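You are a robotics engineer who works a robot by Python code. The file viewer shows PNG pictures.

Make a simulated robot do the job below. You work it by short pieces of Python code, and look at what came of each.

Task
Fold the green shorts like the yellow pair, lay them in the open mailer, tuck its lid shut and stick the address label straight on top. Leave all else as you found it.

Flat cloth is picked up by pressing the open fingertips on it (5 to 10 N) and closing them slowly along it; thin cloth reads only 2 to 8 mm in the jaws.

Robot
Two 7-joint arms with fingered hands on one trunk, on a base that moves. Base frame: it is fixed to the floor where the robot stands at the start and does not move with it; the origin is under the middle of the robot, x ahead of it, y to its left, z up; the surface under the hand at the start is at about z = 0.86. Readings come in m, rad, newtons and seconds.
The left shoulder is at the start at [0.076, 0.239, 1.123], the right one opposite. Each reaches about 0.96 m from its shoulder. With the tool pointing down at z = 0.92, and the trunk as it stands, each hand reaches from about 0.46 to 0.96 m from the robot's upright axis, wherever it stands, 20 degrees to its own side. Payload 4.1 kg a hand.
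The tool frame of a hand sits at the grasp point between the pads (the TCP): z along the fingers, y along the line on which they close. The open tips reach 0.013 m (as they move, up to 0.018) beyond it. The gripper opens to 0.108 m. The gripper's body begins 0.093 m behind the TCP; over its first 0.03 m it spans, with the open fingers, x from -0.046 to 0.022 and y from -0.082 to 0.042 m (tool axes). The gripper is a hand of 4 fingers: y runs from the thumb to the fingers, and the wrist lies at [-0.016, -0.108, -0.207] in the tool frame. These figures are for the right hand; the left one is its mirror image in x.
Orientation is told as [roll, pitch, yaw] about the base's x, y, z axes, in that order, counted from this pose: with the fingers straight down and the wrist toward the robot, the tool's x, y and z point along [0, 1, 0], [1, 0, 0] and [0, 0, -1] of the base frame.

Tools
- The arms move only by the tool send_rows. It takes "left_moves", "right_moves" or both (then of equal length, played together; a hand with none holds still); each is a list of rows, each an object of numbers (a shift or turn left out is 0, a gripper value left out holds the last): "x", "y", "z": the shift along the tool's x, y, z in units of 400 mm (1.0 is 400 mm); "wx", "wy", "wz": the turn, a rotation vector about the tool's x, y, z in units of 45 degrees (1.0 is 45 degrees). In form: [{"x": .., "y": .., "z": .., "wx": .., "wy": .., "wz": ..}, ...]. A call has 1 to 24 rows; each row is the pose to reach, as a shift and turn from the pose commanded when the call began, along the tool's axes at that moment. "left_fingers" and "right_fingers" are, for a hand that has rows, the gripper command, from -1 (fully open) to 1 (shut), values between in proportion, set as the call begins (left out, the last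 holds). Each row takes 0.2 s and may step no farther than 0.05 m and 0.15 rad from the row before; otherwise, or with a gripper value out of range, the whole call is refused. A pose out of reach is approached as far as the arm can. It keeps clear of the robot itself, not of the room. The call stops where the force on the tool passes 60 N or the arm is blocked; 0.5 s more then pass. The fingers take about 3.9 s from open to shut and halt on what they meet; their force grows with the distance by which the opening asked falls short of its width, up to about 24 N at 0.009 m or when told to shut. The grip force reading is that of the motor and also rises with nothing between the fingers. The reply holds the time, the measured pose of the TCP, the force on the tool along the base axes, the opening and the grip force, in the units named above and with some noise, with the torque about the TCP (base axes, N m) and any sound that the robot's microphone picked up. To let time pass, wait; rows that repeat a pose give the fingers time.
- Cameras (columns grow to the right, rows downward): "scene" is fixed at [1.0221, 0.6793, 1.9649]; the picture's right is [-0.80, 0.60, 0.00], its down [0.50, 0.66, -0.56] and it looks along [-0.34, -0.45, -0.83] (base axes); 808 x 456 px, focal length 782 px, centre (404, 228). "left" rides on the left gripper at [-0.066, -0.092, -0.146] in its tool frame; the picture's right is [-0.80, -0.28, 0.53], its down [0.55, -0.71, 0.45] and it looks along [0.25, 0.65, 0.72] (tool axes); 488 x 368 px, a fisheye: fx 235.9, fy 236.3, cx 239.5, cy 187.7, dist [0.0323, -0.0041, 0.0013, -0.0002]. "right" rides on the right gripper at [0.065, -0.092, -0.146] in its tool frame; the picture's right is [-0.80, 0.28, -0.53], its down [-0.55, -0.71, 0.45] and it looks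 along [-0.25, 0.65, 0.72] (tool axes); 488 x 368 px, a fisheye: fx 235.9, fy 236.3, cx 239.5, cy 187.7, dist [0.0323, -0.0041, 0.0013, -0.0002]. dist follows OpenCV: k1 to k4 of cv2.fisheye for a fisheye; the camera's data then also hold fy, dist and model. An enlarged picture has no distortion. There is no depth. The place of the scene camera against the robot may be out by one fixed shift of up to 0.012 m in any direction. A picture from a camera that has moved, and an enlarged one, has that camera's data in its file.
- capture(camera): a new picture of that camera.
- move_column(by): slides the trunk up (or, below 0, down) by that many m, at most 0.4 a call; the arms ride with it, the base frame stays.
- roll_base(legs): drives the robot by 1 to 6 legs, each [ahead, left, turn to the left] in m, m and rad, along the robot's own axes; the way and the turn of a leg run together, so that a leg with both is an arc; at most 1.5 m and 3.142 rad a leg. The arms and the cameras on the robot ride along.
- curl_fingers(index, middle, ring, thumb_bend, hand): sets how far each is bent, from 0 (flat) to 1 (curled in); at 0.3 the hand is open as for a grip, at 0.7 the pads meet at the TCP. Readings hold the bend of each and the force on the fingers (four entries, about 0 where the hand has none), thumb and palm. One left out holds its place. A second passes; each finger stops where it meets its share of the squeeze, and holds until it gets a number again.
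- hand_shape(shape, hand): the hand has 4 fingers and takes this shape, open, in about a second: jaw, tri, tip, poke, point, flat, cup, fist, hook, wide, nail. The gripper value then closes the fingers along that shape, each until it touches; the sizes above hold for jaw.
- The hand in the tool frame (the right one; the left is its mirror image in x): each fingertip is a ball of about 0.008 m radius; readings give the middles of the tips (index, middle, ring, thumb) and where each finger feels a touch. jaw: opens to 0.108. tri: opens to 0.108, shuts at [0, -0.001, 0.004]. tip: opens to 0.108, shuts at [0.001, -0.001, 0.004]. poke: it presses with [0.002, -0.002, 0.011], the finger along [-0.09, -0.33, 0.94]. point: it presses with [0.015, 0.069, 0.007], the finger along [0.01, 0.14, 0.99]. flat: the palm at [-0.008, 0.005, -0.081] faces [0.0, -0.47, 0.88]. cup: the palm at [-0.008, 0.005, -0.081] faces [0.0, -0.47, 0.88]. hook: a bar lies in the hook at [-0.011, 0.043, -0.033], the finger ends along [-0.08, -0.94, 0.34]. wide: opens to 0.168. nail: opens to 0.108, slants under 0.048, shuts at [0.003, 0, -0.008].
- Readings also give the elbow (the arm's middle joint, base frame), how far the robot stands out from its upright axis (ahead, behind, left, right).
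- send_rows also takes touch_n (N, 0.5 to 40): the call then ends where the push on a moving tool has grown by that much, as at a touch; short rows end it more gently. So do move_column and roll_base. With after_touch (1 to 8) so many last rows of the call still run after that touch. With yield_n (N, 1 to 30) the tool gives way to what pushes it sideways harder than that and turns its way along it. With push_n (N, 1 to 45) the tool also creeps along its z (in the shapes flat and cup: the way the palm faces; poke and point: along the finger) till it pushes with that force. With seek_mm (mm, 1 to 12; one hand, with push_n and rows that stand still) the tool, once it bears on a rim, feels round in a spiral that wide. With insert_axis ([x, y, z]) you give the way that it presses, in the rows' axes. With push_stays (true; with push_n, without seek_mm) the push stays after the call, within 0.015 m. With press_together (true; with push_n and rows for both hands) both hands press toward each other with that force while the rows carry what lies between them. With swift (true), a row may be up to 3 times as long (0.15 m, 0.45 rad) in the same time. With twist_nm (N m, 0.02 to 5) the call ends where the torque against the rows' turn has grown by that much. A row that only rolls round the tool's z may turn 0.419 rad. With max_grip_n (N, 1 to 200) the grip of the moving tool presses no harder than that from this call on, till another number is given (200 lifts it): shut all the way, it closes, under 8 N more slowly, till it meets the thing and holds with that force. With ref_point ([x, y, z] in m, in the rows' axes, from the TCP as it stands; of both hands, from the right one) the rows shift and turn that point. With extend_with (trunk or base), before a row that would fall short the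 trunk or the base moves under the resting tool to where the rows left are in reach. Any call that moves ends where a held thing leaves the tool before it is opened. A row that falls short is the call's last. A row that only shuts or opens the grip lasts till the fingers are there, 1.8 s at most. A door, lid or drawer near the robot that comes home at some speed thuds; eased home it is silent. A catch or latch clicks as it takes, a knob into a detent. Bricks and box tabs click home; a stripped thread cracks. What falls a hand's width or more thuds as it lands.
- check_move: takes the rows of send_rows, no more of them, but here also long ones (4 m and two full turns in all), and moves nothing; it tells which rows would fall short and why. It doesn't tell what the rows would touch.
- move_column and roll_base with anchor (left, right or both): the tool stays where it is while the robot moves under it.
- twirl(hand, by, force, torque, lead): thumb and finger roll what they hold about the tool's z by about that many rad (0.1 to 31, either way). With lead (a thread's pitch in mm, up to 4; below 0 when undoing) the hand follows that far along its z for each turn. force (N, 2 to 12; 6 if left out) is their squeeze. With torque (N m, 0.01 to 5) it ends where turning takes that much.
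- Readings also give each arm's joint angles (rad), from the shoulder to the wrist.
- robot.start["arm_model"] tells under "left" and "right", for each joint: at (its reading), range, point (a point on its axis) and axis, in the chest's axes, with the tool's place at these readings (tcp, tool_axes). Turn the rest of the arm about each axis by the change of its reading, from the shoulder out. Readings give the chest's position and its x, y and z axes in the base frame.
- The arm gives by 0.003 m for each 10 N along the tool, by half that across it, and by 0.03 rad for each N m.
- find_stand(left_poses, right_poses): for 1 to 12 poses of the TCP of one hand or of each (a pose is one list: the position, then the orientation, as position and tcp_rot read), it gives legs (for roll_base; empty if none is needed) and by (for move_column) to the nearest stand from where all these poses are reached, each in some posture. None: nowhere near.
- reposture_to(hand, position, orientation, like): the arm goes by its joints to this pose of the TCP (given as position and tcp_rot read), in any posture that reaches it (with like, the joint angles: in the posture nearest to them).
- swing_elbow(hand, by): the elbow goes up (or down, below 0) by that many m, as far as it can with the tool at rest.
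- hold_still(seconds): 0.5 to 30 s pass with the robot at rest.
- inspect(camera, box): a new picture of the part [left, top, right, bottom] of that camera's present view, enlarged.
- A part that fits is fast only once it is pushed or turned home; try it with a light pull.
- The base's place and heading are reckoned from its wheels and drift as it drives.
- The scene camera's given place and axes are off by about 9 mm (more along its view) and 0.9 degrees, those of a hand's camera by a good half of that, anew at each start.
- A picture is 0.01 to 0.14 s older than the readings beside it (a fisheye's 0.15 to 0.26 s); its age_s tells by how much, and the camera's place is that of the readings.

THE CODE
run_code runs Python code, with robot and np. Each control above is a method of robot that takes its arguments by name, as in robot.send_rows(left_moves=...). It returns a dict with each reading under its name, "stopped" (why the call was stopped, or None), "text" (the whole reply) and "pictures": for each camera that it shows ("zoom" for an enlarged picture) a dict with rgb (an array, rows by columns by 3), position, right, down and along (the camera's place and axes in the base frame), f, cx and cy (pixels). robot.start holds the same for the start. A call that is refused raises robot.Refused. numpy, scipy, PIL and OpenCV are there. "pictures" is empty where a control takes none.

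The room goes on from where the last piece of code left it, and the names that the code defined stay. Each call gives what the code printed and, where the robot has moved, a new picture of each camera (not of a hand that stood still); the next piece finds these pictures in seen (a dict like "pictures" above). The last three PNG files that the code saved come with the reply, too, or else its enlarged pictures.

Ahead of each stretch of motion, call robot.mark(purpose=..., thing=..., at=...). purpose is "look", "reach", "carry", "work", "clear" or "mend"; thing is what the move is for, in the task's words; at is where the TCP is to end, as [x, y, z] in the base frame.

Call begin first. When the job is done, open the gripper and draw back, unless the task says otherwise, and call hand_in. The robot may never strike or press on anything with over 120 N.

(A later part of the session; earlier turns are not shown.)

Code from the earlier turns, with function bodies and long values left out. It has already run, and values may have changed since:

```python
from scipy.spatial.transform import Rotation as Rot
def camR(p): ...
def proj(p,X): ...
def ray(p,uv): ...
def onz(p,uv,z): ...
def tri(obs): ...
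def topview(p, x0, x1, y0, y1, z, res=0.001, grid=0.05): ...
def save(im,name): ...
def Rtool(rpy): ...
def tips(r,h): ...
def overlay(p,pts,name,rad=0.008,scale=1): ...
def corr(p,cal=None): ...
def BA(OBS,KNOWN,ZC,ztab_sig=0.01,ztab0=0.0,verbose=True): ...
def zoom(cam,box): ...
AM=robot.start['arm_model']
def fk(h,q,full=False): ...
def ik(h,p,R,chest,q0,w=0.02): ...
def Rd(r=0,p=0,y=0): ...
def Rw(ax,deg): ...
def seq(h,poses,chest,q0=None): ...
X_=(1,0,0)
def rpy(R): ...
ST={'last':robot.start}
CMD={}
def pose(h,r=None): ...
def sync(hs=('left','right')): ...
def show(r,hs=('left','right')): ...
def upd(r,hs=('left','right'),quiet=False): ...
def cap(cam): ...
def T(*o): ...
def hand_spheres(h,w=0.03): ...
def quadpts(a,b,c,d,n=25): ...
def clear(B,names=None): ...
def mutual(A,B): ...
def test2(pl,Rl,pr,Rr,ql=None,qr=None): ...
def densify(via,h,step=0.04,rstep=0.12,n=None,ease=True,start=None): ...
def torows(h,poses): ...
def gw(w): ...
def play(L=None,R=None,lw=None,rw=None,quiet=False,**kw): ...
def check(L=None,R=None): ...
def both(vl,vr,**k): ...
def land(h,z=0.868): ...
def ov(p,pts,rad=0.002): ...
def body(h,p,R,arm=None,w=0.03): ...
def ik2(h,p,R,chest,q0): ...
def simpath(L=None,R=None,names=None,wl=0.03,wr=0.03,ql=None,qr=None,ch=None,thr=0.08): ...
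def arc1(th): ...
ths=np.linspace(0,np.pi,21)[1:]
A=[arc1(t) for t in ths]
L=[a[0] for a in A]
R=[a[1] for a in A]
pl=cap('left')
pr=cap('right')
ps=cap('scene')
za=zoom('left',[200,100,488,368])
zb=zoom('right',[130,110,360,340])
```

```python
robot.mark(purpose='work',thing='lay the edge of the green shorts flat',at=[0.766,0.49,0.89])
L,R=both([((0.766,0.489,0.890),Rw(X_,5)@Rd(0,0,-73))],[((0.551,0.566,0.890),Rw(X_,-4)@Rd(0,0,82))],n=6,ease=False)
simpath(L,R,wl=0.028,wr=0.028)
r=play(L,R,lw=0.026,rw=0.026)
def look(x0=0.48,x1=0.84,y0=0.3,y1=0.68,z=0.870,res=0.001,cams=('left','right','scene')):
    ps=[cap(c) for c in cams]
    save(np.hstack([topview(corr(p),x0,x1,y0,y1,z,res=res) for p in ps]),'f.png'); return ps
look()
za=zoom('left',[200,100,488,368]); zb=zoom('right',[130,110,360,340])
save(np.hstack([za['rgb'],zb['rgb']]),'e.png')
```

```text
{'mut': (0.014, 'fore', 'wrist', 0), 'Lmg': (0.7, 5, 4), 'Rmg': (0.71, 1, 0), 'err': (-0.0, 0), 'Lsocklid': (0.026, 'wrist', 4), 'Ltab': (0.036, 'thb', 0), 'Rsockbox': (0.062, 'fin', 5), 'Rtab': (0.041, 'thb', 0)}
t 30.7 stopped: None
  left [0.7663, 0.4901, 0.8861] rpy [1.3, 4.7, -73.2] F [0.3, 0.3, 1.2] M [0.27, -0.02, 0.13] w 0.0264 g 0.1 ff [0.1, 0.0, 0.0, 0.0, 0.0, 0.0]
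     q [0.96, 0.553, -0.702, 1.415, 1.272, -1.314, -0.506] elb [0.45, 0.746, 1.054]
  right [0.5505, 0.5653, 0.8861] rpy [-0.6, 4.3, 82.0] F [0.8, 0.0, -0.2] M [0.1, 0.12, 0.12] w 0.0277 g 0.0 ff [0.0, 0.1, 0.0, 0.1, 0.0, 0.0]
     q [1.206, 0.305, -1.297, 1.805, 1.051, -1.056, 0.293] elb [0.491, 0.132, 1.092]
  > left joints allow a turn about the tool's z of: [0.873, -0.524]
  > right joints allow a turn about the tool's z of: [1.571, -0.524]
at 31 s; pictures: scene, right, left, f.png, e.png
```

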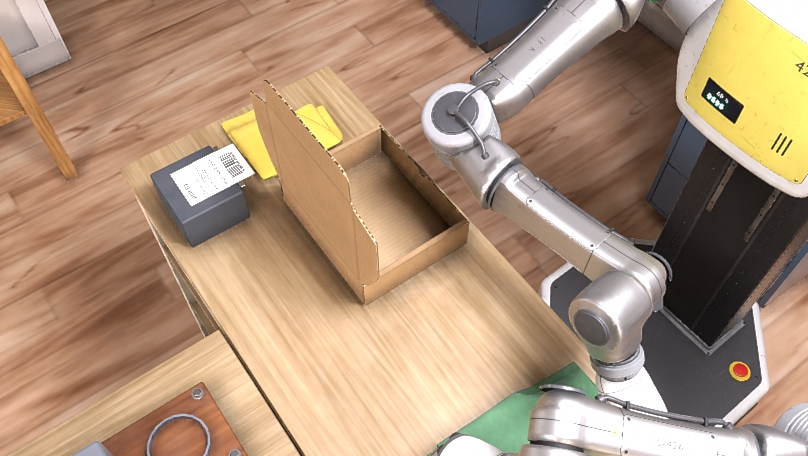

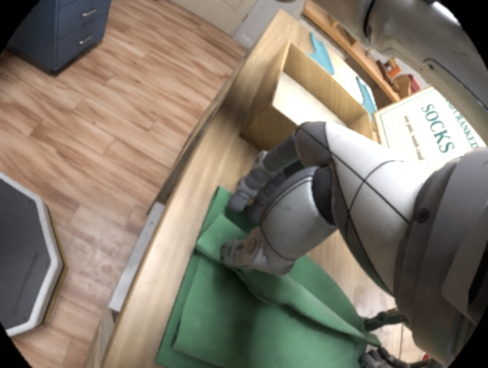

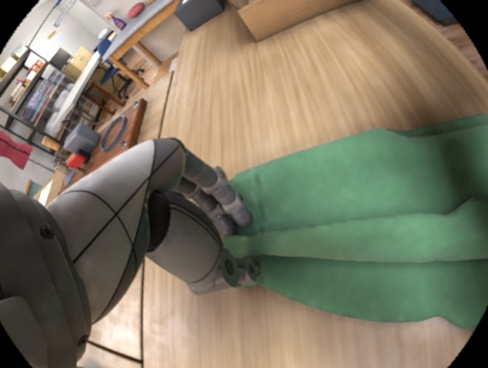

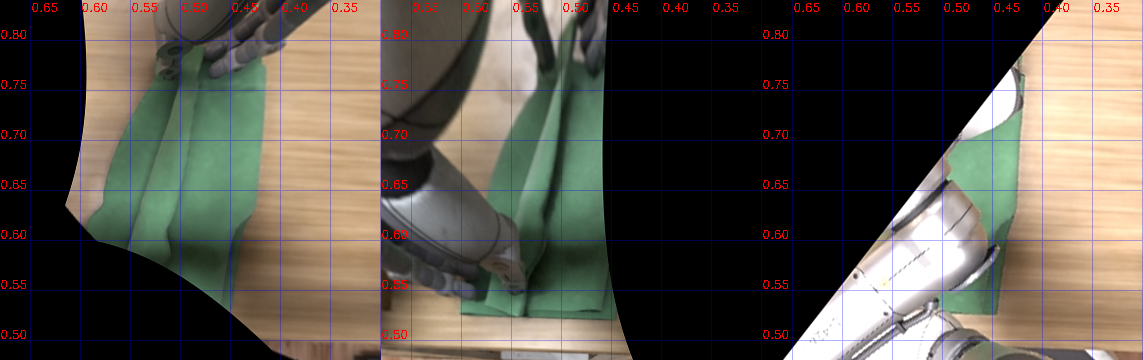

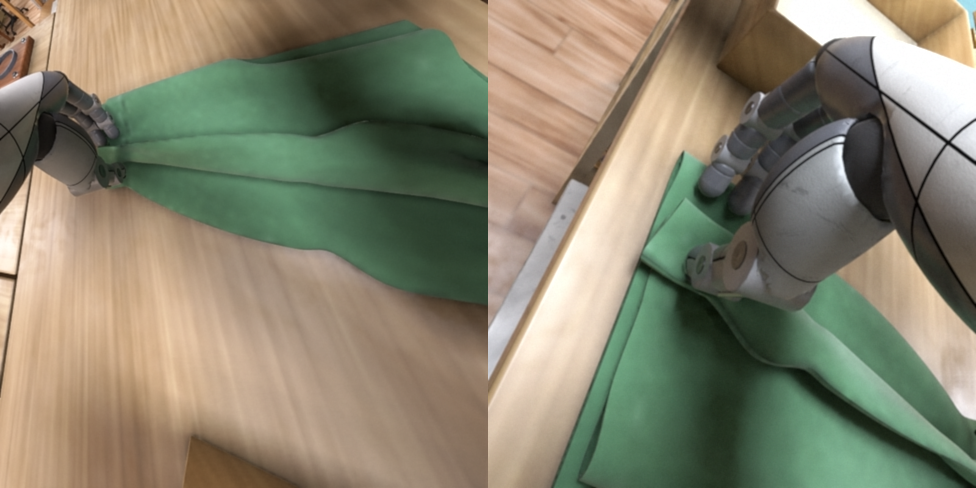

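```python
L,R=both([((0.767,0.520,0.889),Rw(X_,13)@Rd(0,0,-73)),((0.768,0.545,0.892),Rw(X_,19)@Rd(0,0,-73))],[((0.551,0.595,0.888),Rw(X_,4)@Rd(0,0,82)),((0.552,0.618,0.890),Rw(X_,11)@Rd(0,0,82))],n=8,ease=False)
simpath(L,R,wl=0.028,wr=0.028); check(L,R)
r=play(L,R)
look()
za=zoom('left',[200,100,488,368]); zb=zoom('right',[130,110,360,340])
save(np.hstack([za['rgb'],zb['rgb']]),'e.png')
```

```text
{'mut': (0.018, 'fore', 'wrist', 0), 'Lmg': (0.58, 5, 7), 'Rmg': (0.66, 1, 6), 'err': (-0.0, 0), 'Lsocklid': (0.025, 'wrist', 5), 'Ltab': (0.042, 'thb', 0), 'Rsockbox': (0.022, 'fin', 7), 'Rbox': (0.059, 'elb', 7), 'Rtab': (0.033, 'thb', 5)}
every row is in reach
left fingertips at the last pose, as now bent (base frame): [[0.766, 0.526, 0.876], [0.784, 0.531, 0.879], [0.801, 0.534, 0.883], [0.763, 0.567, 0.892]]
right fingertips at the last pose, as now bent (base frame): [[0.546, 0.64, 0.886], [0.565, 0.637, 0.886], [0.581, 0.634, 0.888], [0.55, 0.597, 0.879]]
t 32.8 stopped: None
  left [0.7686, 0.5454, 0.8884] rpy [5.4, 18.1, -72.3] F [2.0, -0.6, -0.5] M [-0.01, 0.09, -0.13] w 0.0275 g 0.2 ff [0.0, 0.0, 0.1, 0.0, 0.0, 0.1]
     q [1.012, 0.6, -0.794, 1.415, 1.183, -1.431, -0.485] elb [0.457, 0.756, 1.077]
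  right [0.5513, 0.6173, 0.8861] rpy [1.7, -10.8, 82.0] F [0.5, -1.7, -1.0] M [0.23, 0.08, 0.1] w 0.0277 g 0.0 ff [0.0, 0.0, 0.1, 0.1, 0.0, 0.0]
     q [1.086, 0.26, -1.248, 1.752, 0.944, -0.834, 0.246] elb [0.471, 0.136, 1.046]
  > left joints allow a turn about the tool's z of: [0.873, -0.698]
  > right joints allow a turn about the tool's z of: [1.571, -0.873]
at 33 s; pictures: scene, right, left, f.png, e.png
```

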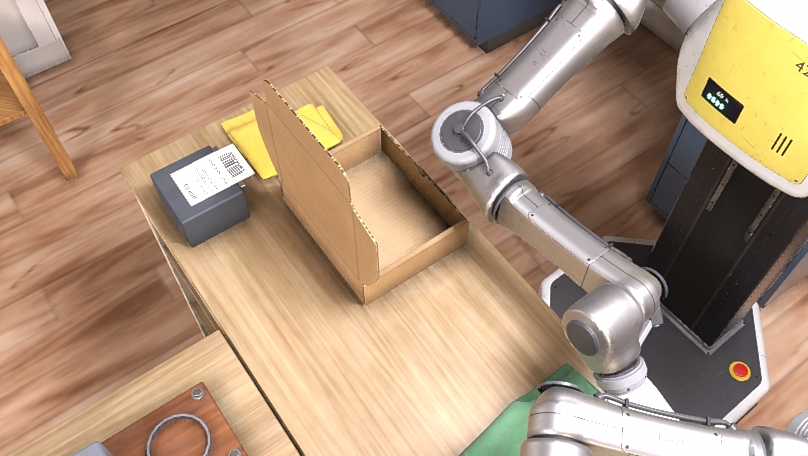

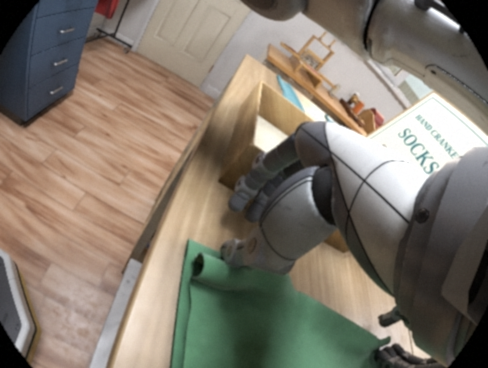

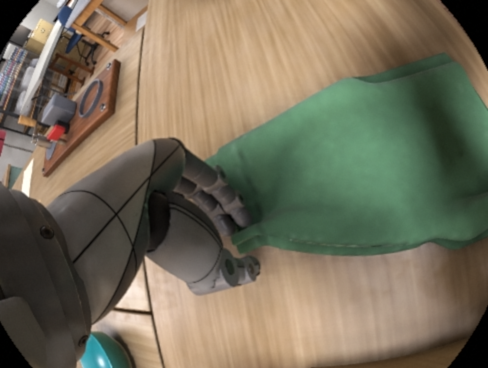

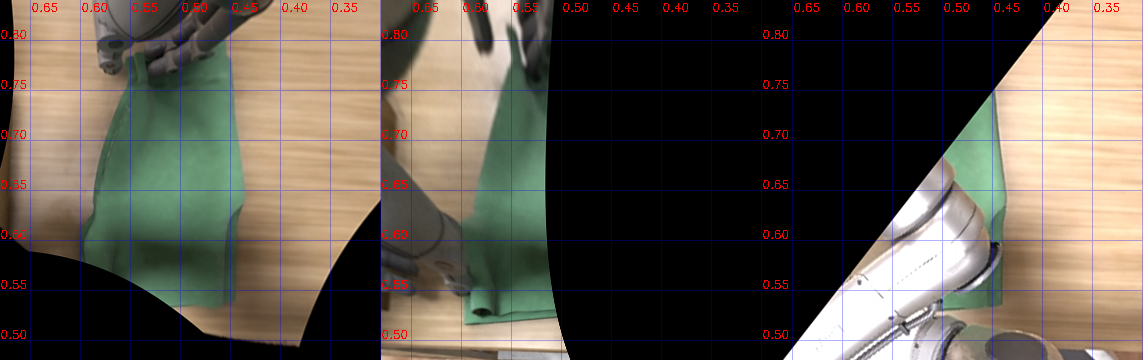

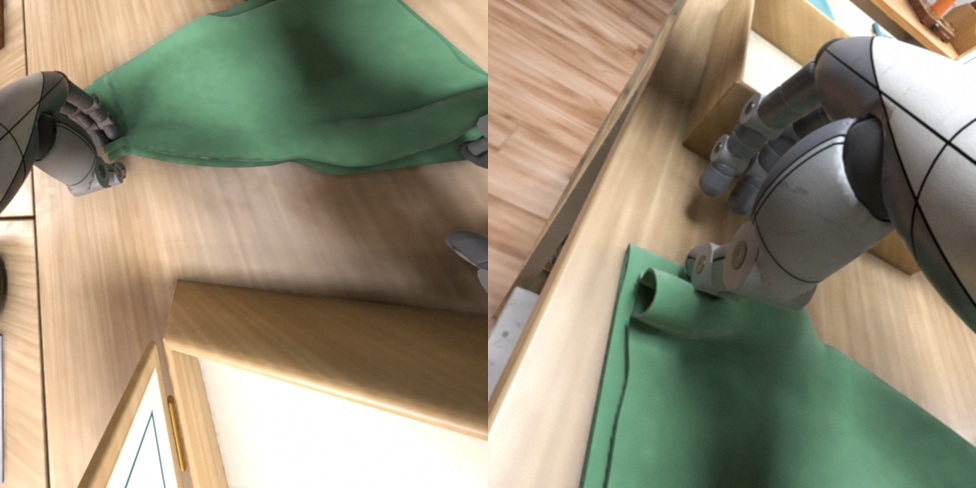

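```python
robot.mark(purpose='clear',thing='green shorts',at=[0.768,0.535,0.935])
L,R=both([((0.768,0.546,0.908),Rw(X_,18)@Rd(0,0,-73)),((0.768,0.53,0.945),Rw(X_,14)@Rd(0,0,-70))],[((0.552,0.618,0.908),Rw(X_,11)@Rd(0,0,82)),((0.55,0.595,0.95),Rw(X_,8)@Rd(0,0,80))],n=5,ease=False)
simpath(L,R,wl=0.028,wr=0.028)
r=play(L,R)
look()
za=zoom('left',[200,100,488,368]); zb=zoom('right',[130,140,360,368])
save(np.hstack([za['rgb'],zb['rgb']]),'e.png')
```

```text
{'mut': (0.023, 'fore', 'palm', 4), 'Lmg': (0.55, 5, 2), 'Rmg': (0.65, 3, 4), 'err': (-0.0, 0), 'Lsocklid': (0.019, 'wrist', 1), 'Ltab': (0.061, 'thb', 0), 'Rsockbox': (0.024, 'fin', 0), 'Rbox': (0.064, 'elb', 0), 'Rtab': (0.046, 'thb', 0)}
t 34.3 stopped: None
  left [0.7683, 0.5307, 0.9414] rpy [4.6, 13.2, -69.6] F [1.2, 1.6, -0.1] M [-0.17, 0.17, -0.16] w 0.0262 g 0.0 ff [0.1, 0.0, 0.0, 0.0, 0.0, 0.0]
     q [1.047, 0.635, -0.738, 1.485, 1.243, -1.445, -0.391] elb [0.46, 0.765, 1.095]
  right [0.5497, 0.5947, 0.9462] rpy [1.6, -7.8, 80.0] F [-0.6, -0.8, -0.5] M [-0.02, 0.18, -0.15] w 0.0277 g 0.0 ff [0.1, 0.0, 0.0, 0.0, 0.0, 0.1]
     q [1.171, 0.321, -1.187, 1.871, 1.0, -0.972, 0.351] elb [0.488, 0.123, 1.084]
  > left joints allow a turn about the tool's z of: [1.047, -0.698]
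  > right joints allow a turn about the tool's z of: [1.571, -0.698]
at 34 s; pictures: scene, right, left, f.png, e.png
```

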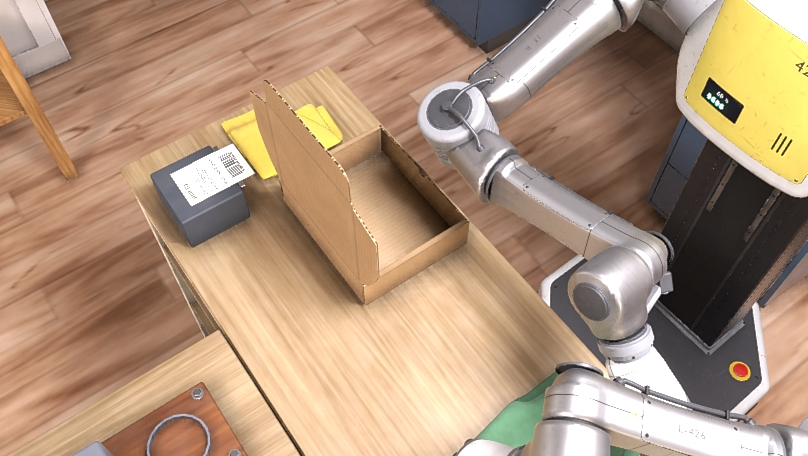

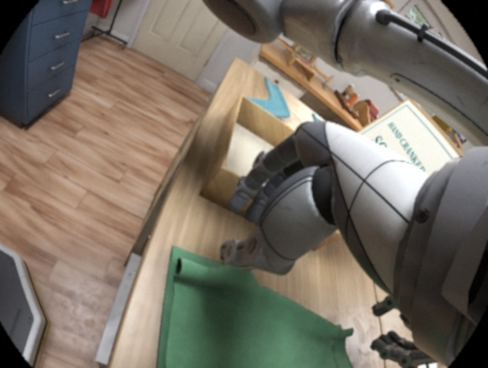

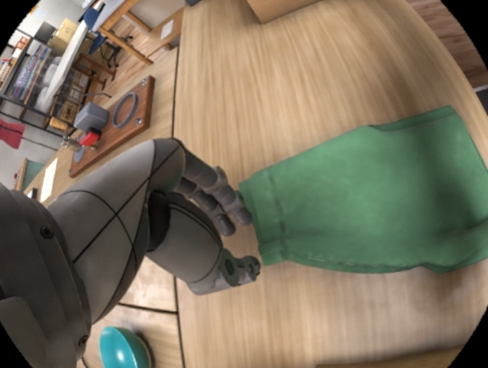

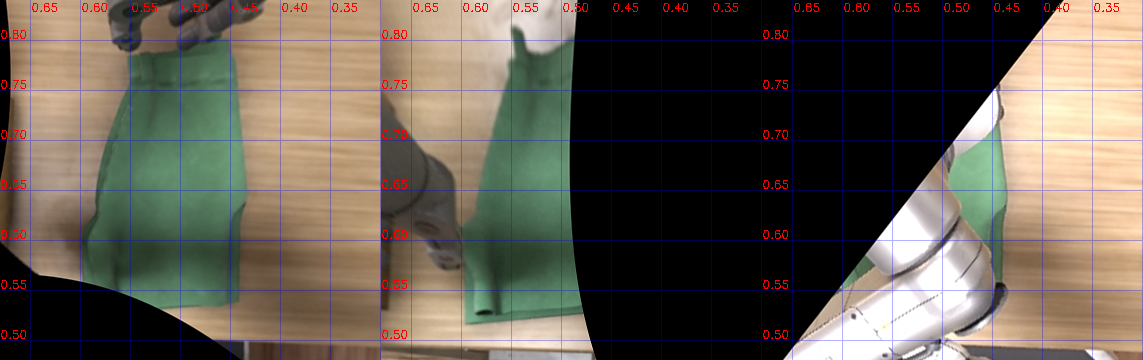

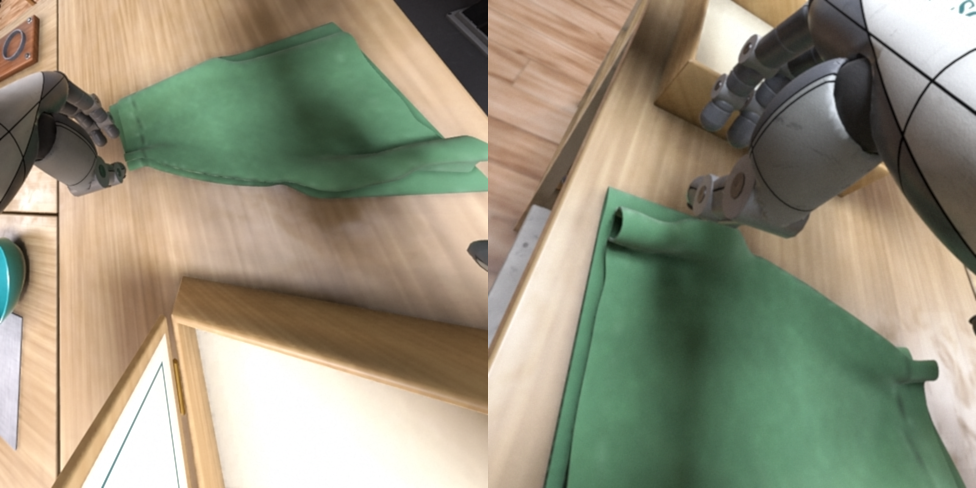

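```python
z_a=zoom('right',[160,235,225,300]); z_b=zoom('right',[310,305,370,365]); z_c=zoom('left',[235,215,305,285])
save(np.hstack([z_a['rgb'],z_b['rgb'],z_c['rgb']]),'e.png')
z_d=zoom('left',[400,190,488,290]); save(z_d['rgb'],'g.png')
```

```text
at 34 s; pictures: e.png, g.png
```

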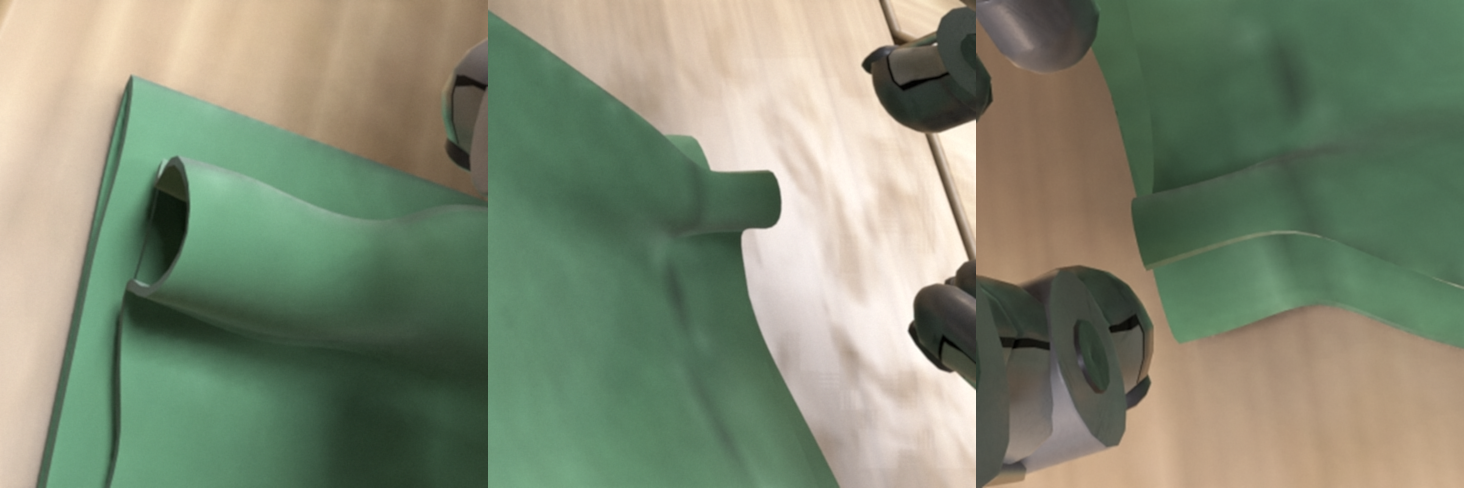

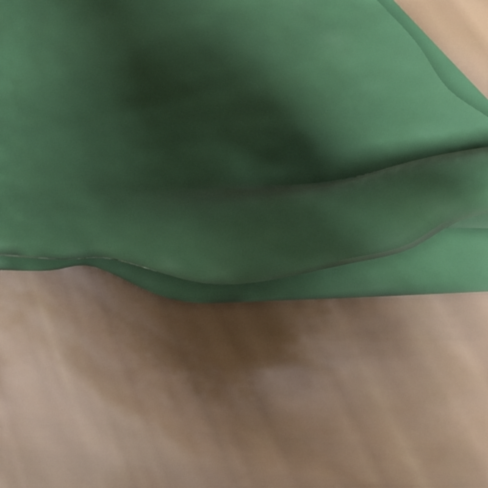

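```python
RW=Rd(0,0,5); gW=np.array([0.766,0.495,0.905])
L,R=both([((0.765,0.505,0.955),Rw(X_,5)@Rd(0,0,-35)),((0.766,0.496,0.93),Rd(0,0,-2)),(gW,RW)],[((0.55,0.48,1.0),Rd(0,0,72)),((0.56,0.26,1.03),Rd(0,0,40))])
print(len(L)); simpath(L,R); check(L,R)
```

```text
14
{'mut': (0.017, 'fore', 'palm', 3), 'Lmg': (0.45, 5, 13), 'Rmg': (0.06, 3, 13), 'err': (-0.0, 0), 'Lsocklid': (0.032, 'wrist', 0), 'Lsockbox': (0.053, 'elb', 13), 'Ltab': (0.054, 'thb', 13), 'Rsockbox': (0.078, 'ftip', 0)}
every row is in reach
left fingertips at the last pose, as now bent (base frame): [[0.788, 0.489, 0.896], [0.786, 0.507, 0.897], [0.786, 0.524, 0.9], [0.744, 0.495, 0.898]]
right fingertips at the last pose, as now bent (base frame): [[0.57, 0.28, 1.023], [0.582, 0.266, 1.023], [0.593, 0.253, 1.026], [0.544, 0.245, 1.024]]
at 34 s; pictures: scene
```

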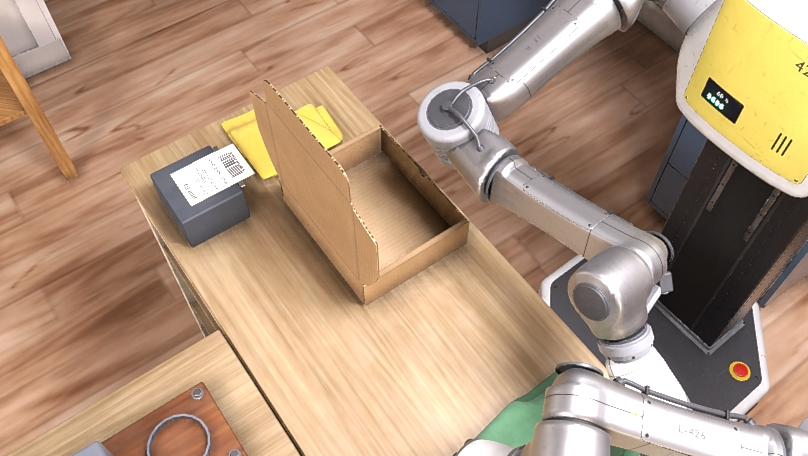

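```python
R=densify([((0.555,0.48,1.0),Rd(0,0,75)),((0.60,0.275,1.03),Rd(0,0,45))],'right',n=12); 
L=densify([((0.765,0.505,0.955),Rw(X_,5)@Rd(0,0,-35)),((0.766,0.496,0.93),Rd(0,0,-2)),(gW,RW)],'left',n=14)
L=[CMD['left']]*3+L; R=R+[R[-1]]*5
simpath(L,R)
robot.mark(purpose='reach',thing='waistband of the green shorts',at=gW.tolist())
r=play(L,R,lw=0.036,rw=0.04)
look(0.48,0.84,0.38,0.66,res=0.0007)
za=zoom('left',[170,160,370,340]); save(ov(za,land('left',0.87)),'e.png')
```

```text
{'mut': (0.027, 'fore', 'palm', 0), 'Lmg': (0.45, 5, 16), 'Rmg': (0.2, 3, 11), 'err': (-0.0, 0), 'Lsocklid': (0.029, 'wrist', 0), 'Lsockbox': (0.053, 'elb', 16), 'Ltab': (0.054, 'thb', 16), 'Rlid': (0.068, 'kn', 11)}
t 38.8 stopped: None
  left [0.7664, 0.4964, 0.9014] rpy [0.2, 0.2, 4.8] F [0.7, 1.8, 2.0] M [-0.11, 0.19, -0.07] w 0.035 g 0.0 ff [0.1, 0.0, 0.0, 0.0, 0.0, 0.1]
     q [0.813, 0.442, -0.728, 1.667, 0.349, -1.562, 0.997] elb [0.42, 0.72, 0.992]
  right [0.6001, 0.2749, 1.0274] rpy [-0.1, 0.3, 45.1] F [-0.1, -1.9, -0.2] M [0.25, 0.1, 0.11] w 0.0396 g 0.0 ff [0.0, 0.1, 0.0, 0.1, 0.0, 0.0]
     q [1.068, 1.035, -0.949, 2.316, 1.096, -1.21, 0.71] elb [0.402, -0.122, 1.168]
  > left joints allow a turn about the tool's z of: [2.269, -0.873]
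  > right joints allow a turn about the tool's z of: [2.094, -3.665]
at 39 s; pictures: scene, right, left, f.png, e.png
```

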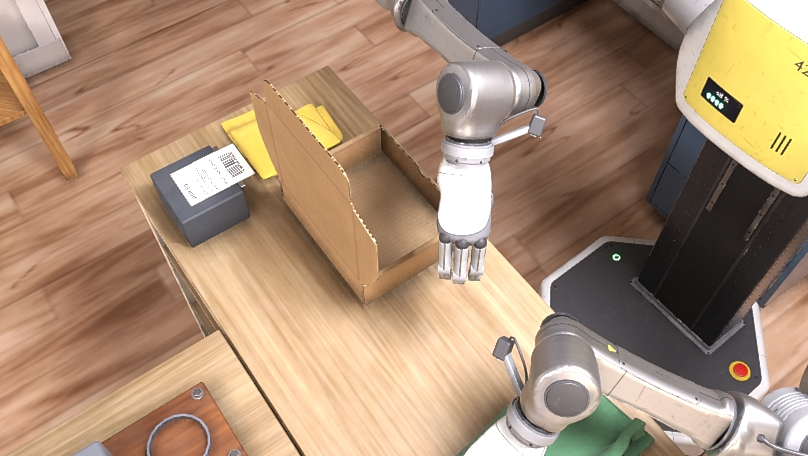

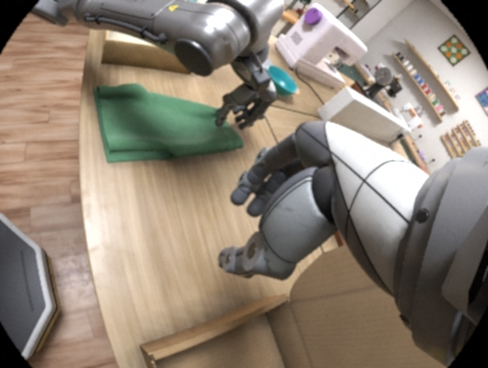

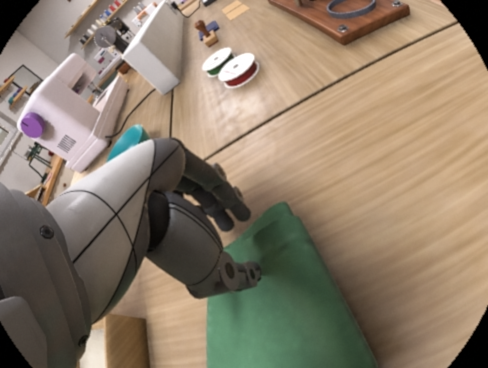

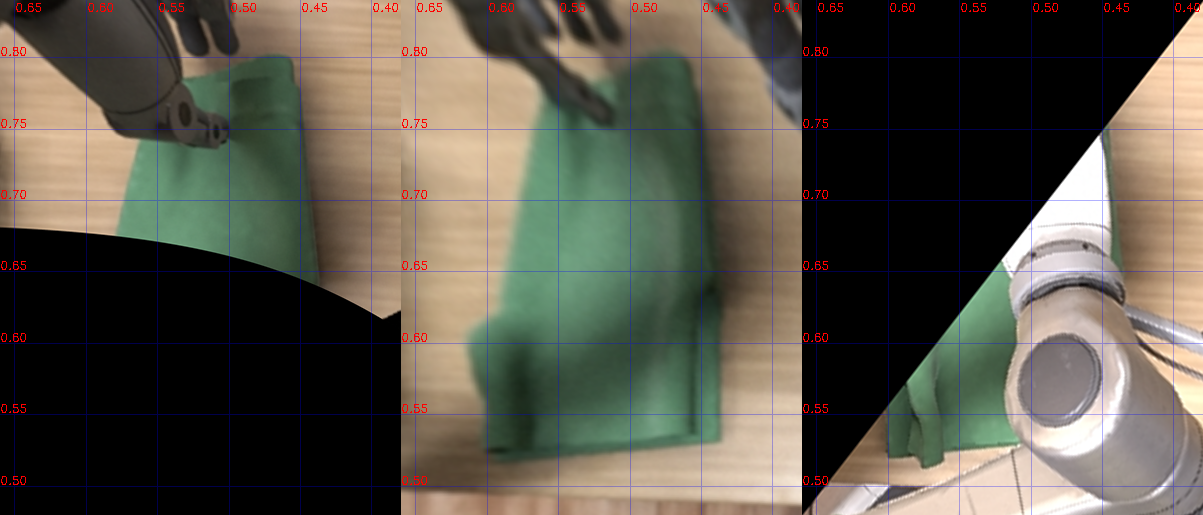

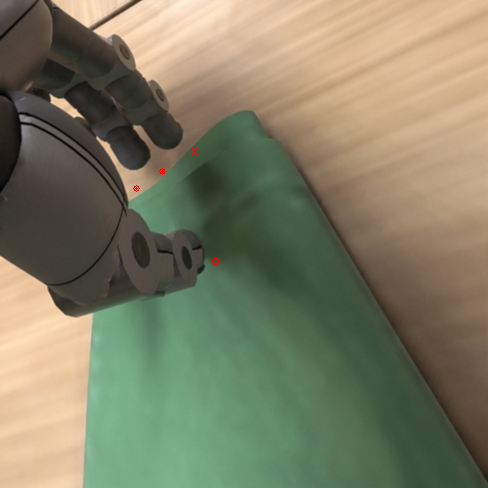

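```python
RW=Rd(0,0,8)
L=densify([((0.769,0.494,0.874),RW)],'left',n=5,ease=False)
r=play(L,touch_n=6)
r=play([CMD['left']]*3,push_n=7)
robot.mark(purpose='work',thing='pinch the waistband of the green shorts',at=CMD['left'][0].tolist())
r=play([CMD['left']]*7,lw=0,push_n=7)
za=zoom('left',[170,160,370,340]); zb=zoom('right',[190,80,290,170]); save(np.hstack([za['rgb'],zb['rgb']]),'e.png')
look(0.48,0.84,0.38,0.66,res=0.0007);
```

```text
t 40.8 stopped: stopped in row 5 (left hand): the force on the tool changed by as much as was asked; the commanded pose now lies on the row's line, as far along as the tool got
  left [0.7693, 0.495, 0.8762] rpy [0.0, 0.4, 7.9] F [1.6, 1.1, 2.8] M [-0.13, 0.34, -0.11] w 0.0356 g 0.1 ff [0.0, 0.1, 0.0, 0.1, 0.0, 0.1]
     q [0.799, 0.422, -0.757, 1.613, 0.309, -1.532, 1.052] elb [0.416, 0.714, 0.984]
  > left joints allow a turn about the tool's z of: [2.269, -1.745]
  > stopped in row 5 (left hand): the force on the tool changed by as much as was asked; the commanded pose now lies on the row's line, as far along as the tool got
t 41.6 stopped: None
  left [0.769, 0.4948, 0.8755] rpy [0.0, 0.5, 7.4] F [1.6, 1.9, 7.3] M [-0.08, 0.53, -0.11] w 0.0356 g 0.1 ff [0.0, 0.1, 0.0, 0.0, 0.0, 0.1]
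     q [0.799, 0.422, -0.757, 1.609, 0.314, -1.525, 1.044] elb [0.416, 0.714, 0.984]
  > left joints allow a turn about the tool's z of: [2.269, -1.745]
t 45.3 stopped: None
  left [0.769, 0.495, 0.877] rpy [0.0, 0.4, 7.4] F [0.5, 1.8, 7.2] M [0.04, 0.48, -0.05] w 0.0 g 23.9 ff [0.0, 0.0, 0.1, 0.0, 0.0, 0.0]
     q [0.799, 0.424, -0.756, 1.613, 0.314, -1.529, 1.044] elb [0.417, 0.715, 0.985]
  > left joints allow a turn about the tool's z of: [2.269, -1.745]
at 45 s; pictures: scene, left, e.png, f.png
```

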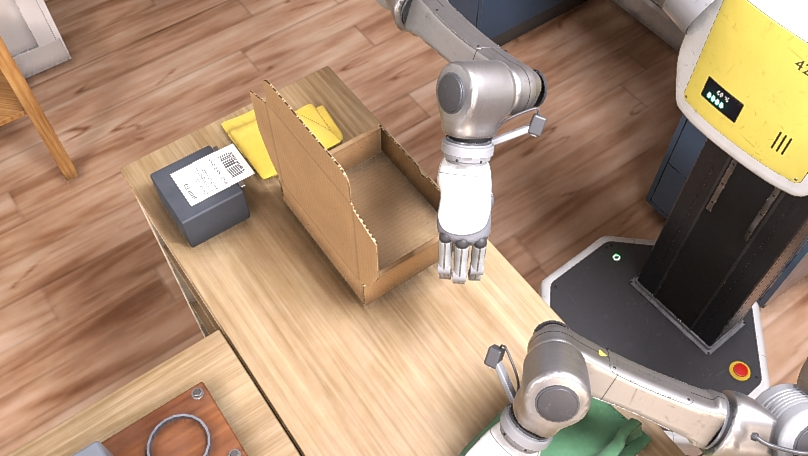

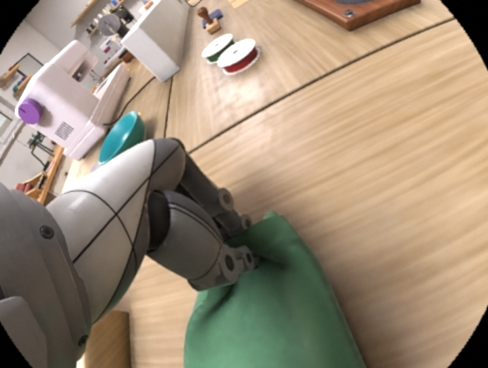

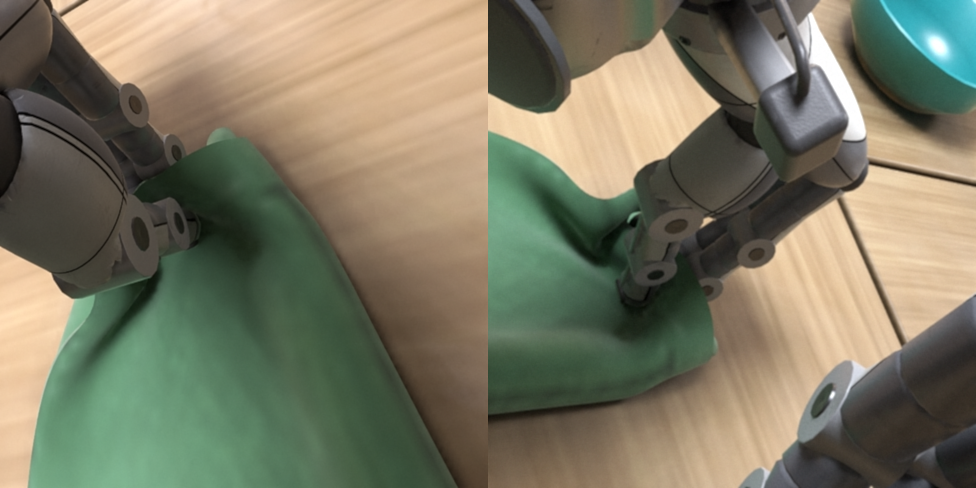

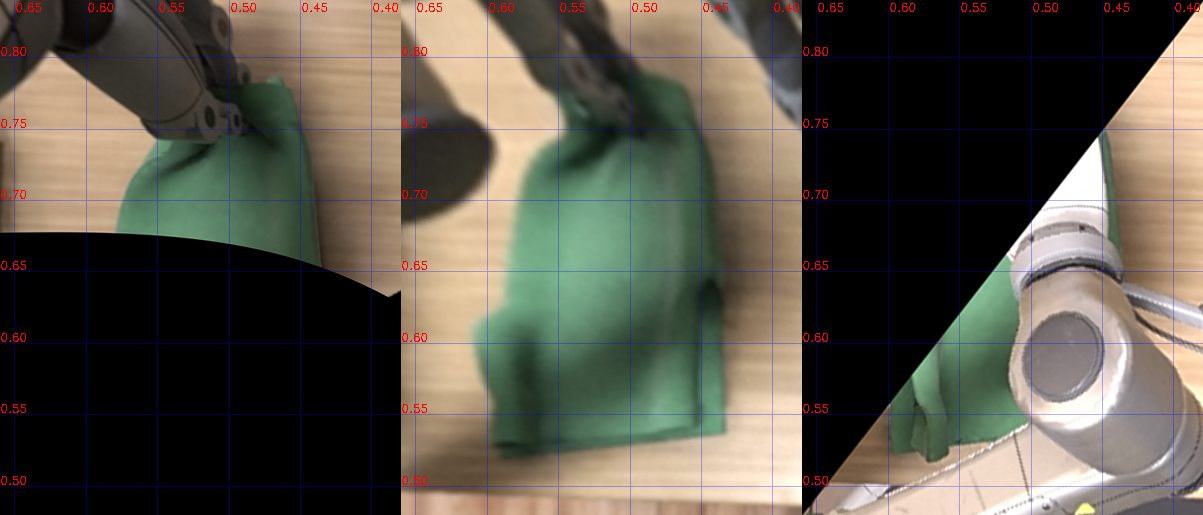

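```python
ax2=np.array([np.cos(np.radians(6)),np.sin(np.radians(6)),0])
p_s=np.array([0.769,0.495,0.877])
def arc2(th,D=0.222,zend=0.897,tilt=42):
    s=th/np.pi; p=p_s-ax2*D/2*(1-np.cos(th)); p[2]=0.877+(zend-0.877)*s+0.082*np.sin(th)
    return p,Rd(0,-tilt*s,7.4-1.4*s)
L=[arc2(t) for t in np.linspace(0,np.pi,19)[1:]]
simpath(L,None,wl=0); check(L)
robot.mark(purpose='work',thing='fold the green shorts crosswise',at=L[-1][0].tolist())
r=play(L[:9])
za=zoom('left',[170,160,400,368]); zb=zoom('right',[70,40,260,200]); save(np.hstack([za['rgb'],zb['rgb']]),'e.png')
look(0.48,0.84,0.38,0.66,res=0.0007,cams=('right','scene'));
```

```text
{'mut': (0.061, 'cam', 'fin', 4), 'Lmg': (0.22, 3, 12), 'Rmg': (0.21, 3, 0), 'err': (-0.0, 0), 'Lsockbox': (0.05, 'elb', 0), 'Ltab': (0.026, 'thb', 17), 'Rlid': (0.068, 'kn', 0)}
every row is in reach
left fingertips at the last pose, as now bent (base frame): [[0.549, 0.462, 0.89], [0.548, 0.48, 0.891], [0.546, 0.498, 0.893], [0.538, 0.47, 0.881]]
t 47.6 stopped: None
  left [0.6579, 0.4828, 0.9669] rpy [-0.2, -21.4, 7.0] F [0.2, 0.4, -1.1] M [0.04, -0.21, 0.03] w 0.0 g 24.2 ff [0.1, 0.0, 0.0, 0.0, 0.0, 0.0]
     q [0.648, 0.485, -0.876, 2.164, -0.129, -1.744, 1.171] elb [0.37, 0.748, 0.95]
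  > left joints allow a turn about the tool's z of: [5.585, -1.047]
at 48 s; pictures: scene, left, e.png, f.png
```

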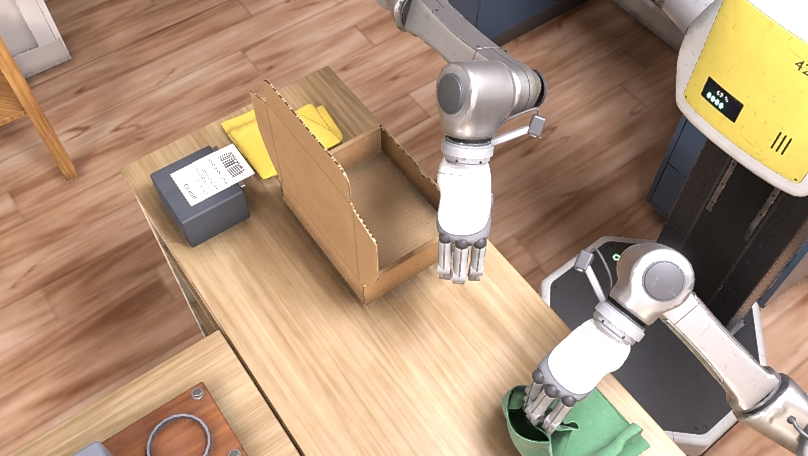

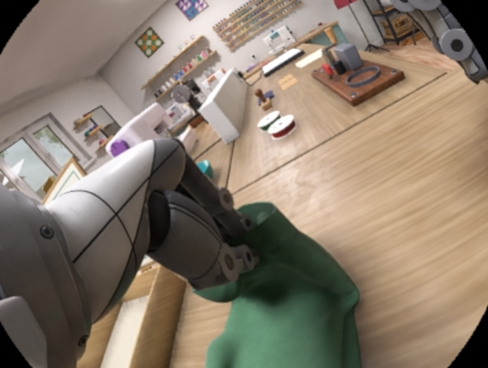

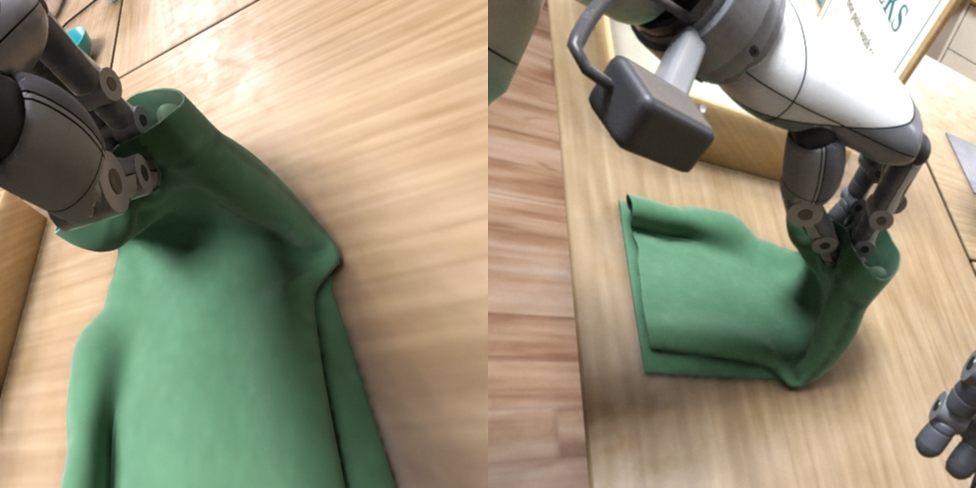

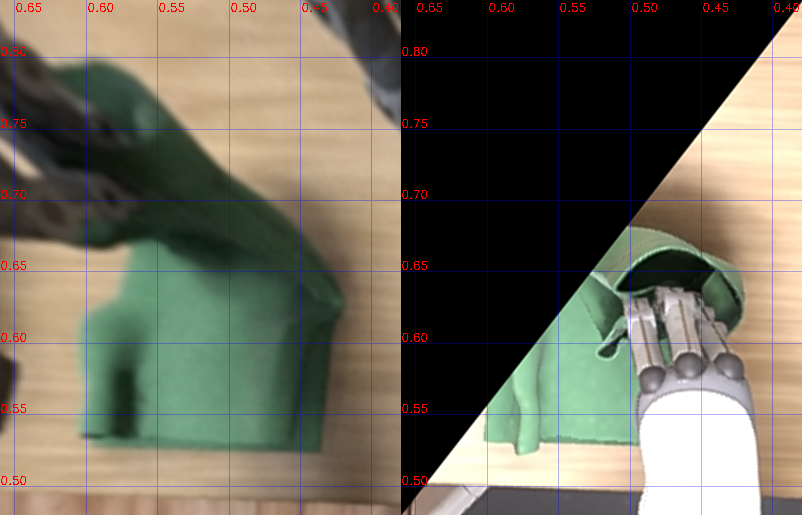

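```python
zc=zoom('scene',[480,356,660,456]); zd=zoom('right',[170,90,250,180])
save(zc['rgb'],'e.png'); save(zd['rgb'],'g.png')
```

```text
at 48 s; pictures: e.png, g.png
```

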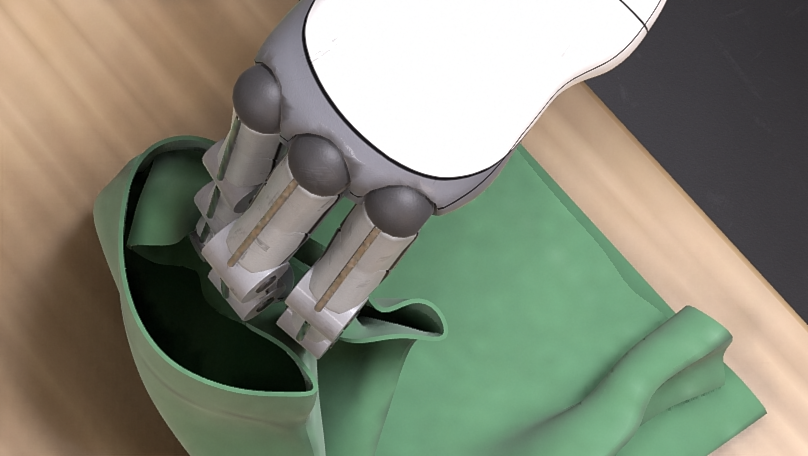

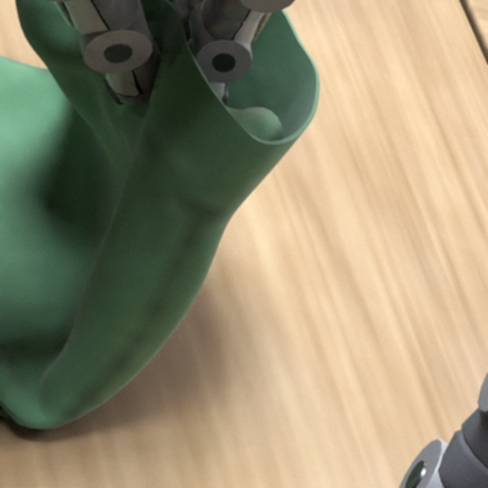

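```python
L=[arc2(t,D=0.228,zend=0.895) for t in np.linspace(0,np.pi,19)[1:]]
r=play(L[9:])
zc=zoom('scene',[490,340,690,456]); za=zoom('left',[170,140,400,368]); zb=zoom('right',[50,50,220,200]); save(np.hstack([za['rgb'],zb['rgb']]),'e.png'); save(zc['rgb'],'g.png')
look(0.46,0.74,0.38,0.66,z=0.875,res=0.0007,cams=('left','right','scene'));
```

```text
t 50.0 stopped: None
  left [0.5415, 0.4701, 0.8925] rpy [-0.2, -42.2, 6.0] F [0.9, -0.3, 0.3] M [-0.02, 0.12, 0.23] w 0.0 g 24.2 ff [0.1, 0.0, 0.0, 0.0, 0.0, 0.0]
     q [0.379, 0.553, -1.295, 2.171, -0.887, -1.616, 1.461] elb [0.266, 0.785, 0.899]
  > left joints allow a turn about the tool's z of: [3.491, -1.396]
at 50 s; pictures: scene, left, e.png, g.png, f.png
```

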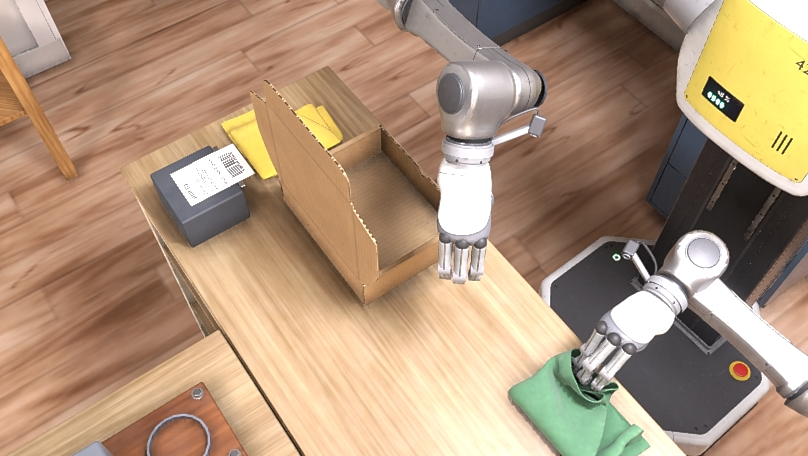

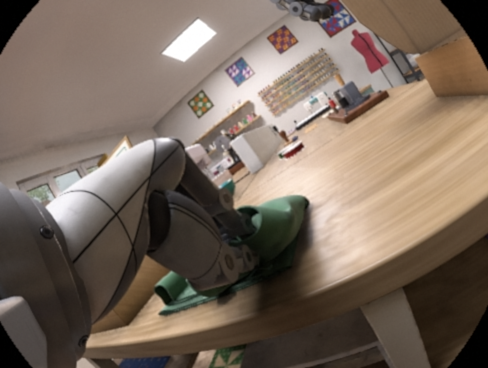

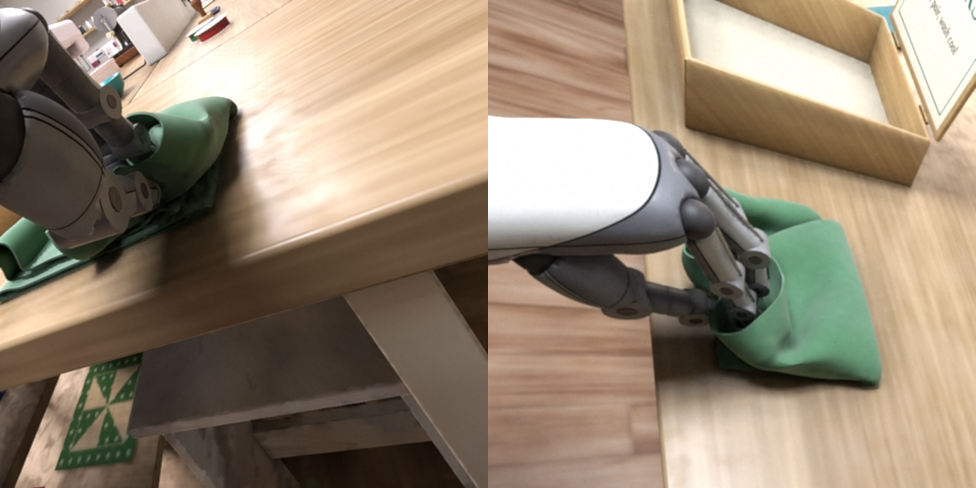

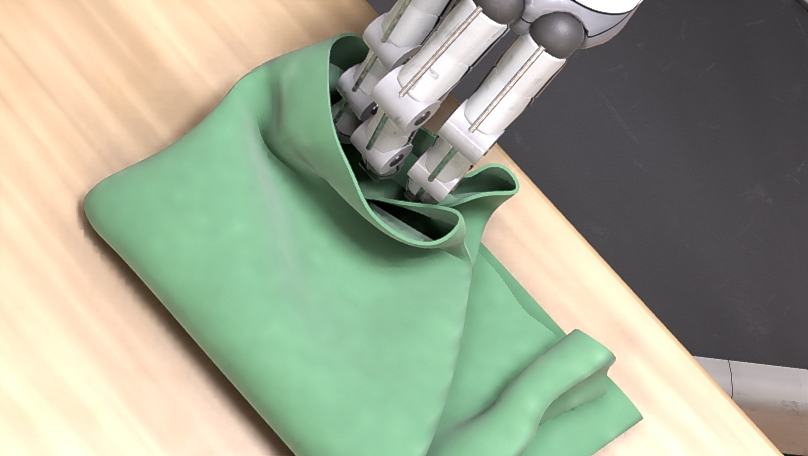

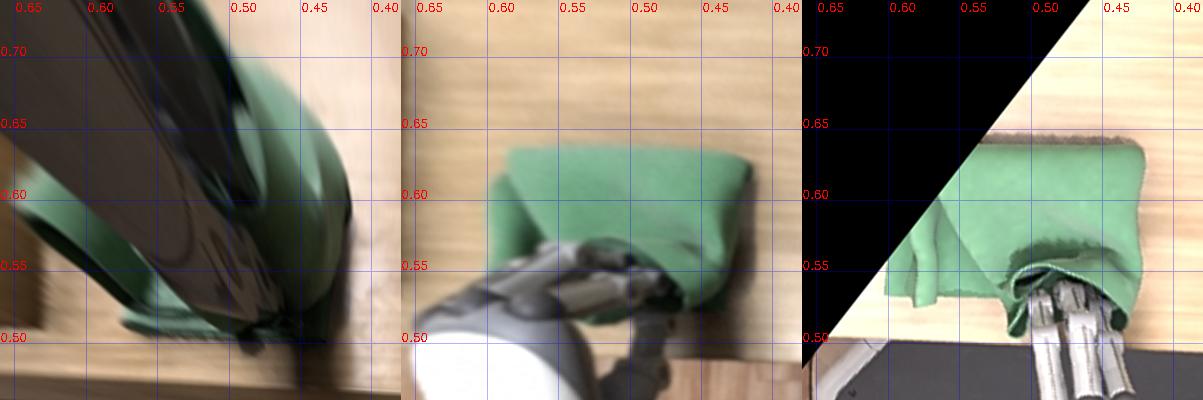

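```python
robot.mark(purpose='clear',thing='green shorts',at=[0.47,0.465,0.925])
p,Rr=CMD['left']
L=densify([(p+np.array([0.0,0,0.004]),Rr)],'left',n=2,ease=False)+[(p+np.array([-0.001,0,0.007]),Rr),(p+np.array([-0.003,0,0.009]),Rr)]
L+=densify([(p+np.array([-0.03,-0.003,0.012]),Rr),(p+np.array([-0.07,-0.006,0.03]),Rd(0,-38,4))],'left',n=6,ease=False,start=L[-1])
simpath(L); check(L)
r=play(L,lw=0.02)
zc=zoom('scene',[490,340,690,456]); za=zoom('left',[170,140,400,368]); zb=zoom('right',[50,50,220,200]); save(np.hstack([za['rgb'],zb['rgb']]),'e.png'); save(zc['rgb'],'g.png')
look(0.46,0.74,0.38,0.66,z=0.875,res=0.0007,cams=('right','scene'));
```

```text
{'Lmg': (0.14, 3, 9), 'Rmg': (0.21, 3, 0), 'err': (-0.0, 0), 'Ltab': (0.018, 'thb', 0), 'Rlid': (0.068, 'kn', 0)}
every row is in reach
left fingertips at the last pose, as now bent (base frame): [[0.474, 0.456, 0.918], [0.473, 0.474, 0.918], [0.471, 0.492, 0.921], [0.462, 0.464, 0.91]]
t 52.5 stopped: None
  left [0.4714, 0.465, 0.9216] rpy [0.1, -38.0, 4.1] F [2.8, -1.4, 0.2] M [0.22, 0.16, 0.33] w 0.0202 g 0.1 ff [0.0, 0.1, 0.0, 0.0, 0.0, 0.0]
     q [0.278, 0.485, -1.33, 2.37, -0.953, -1.726, 1.25] elb [0.229, 0.765, 0.874]
  > left joints allow a turn about the tool's z of: [0.524, -1.222]
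at 53 s; pictures: scene, left, e.png, g.png, f.png
```

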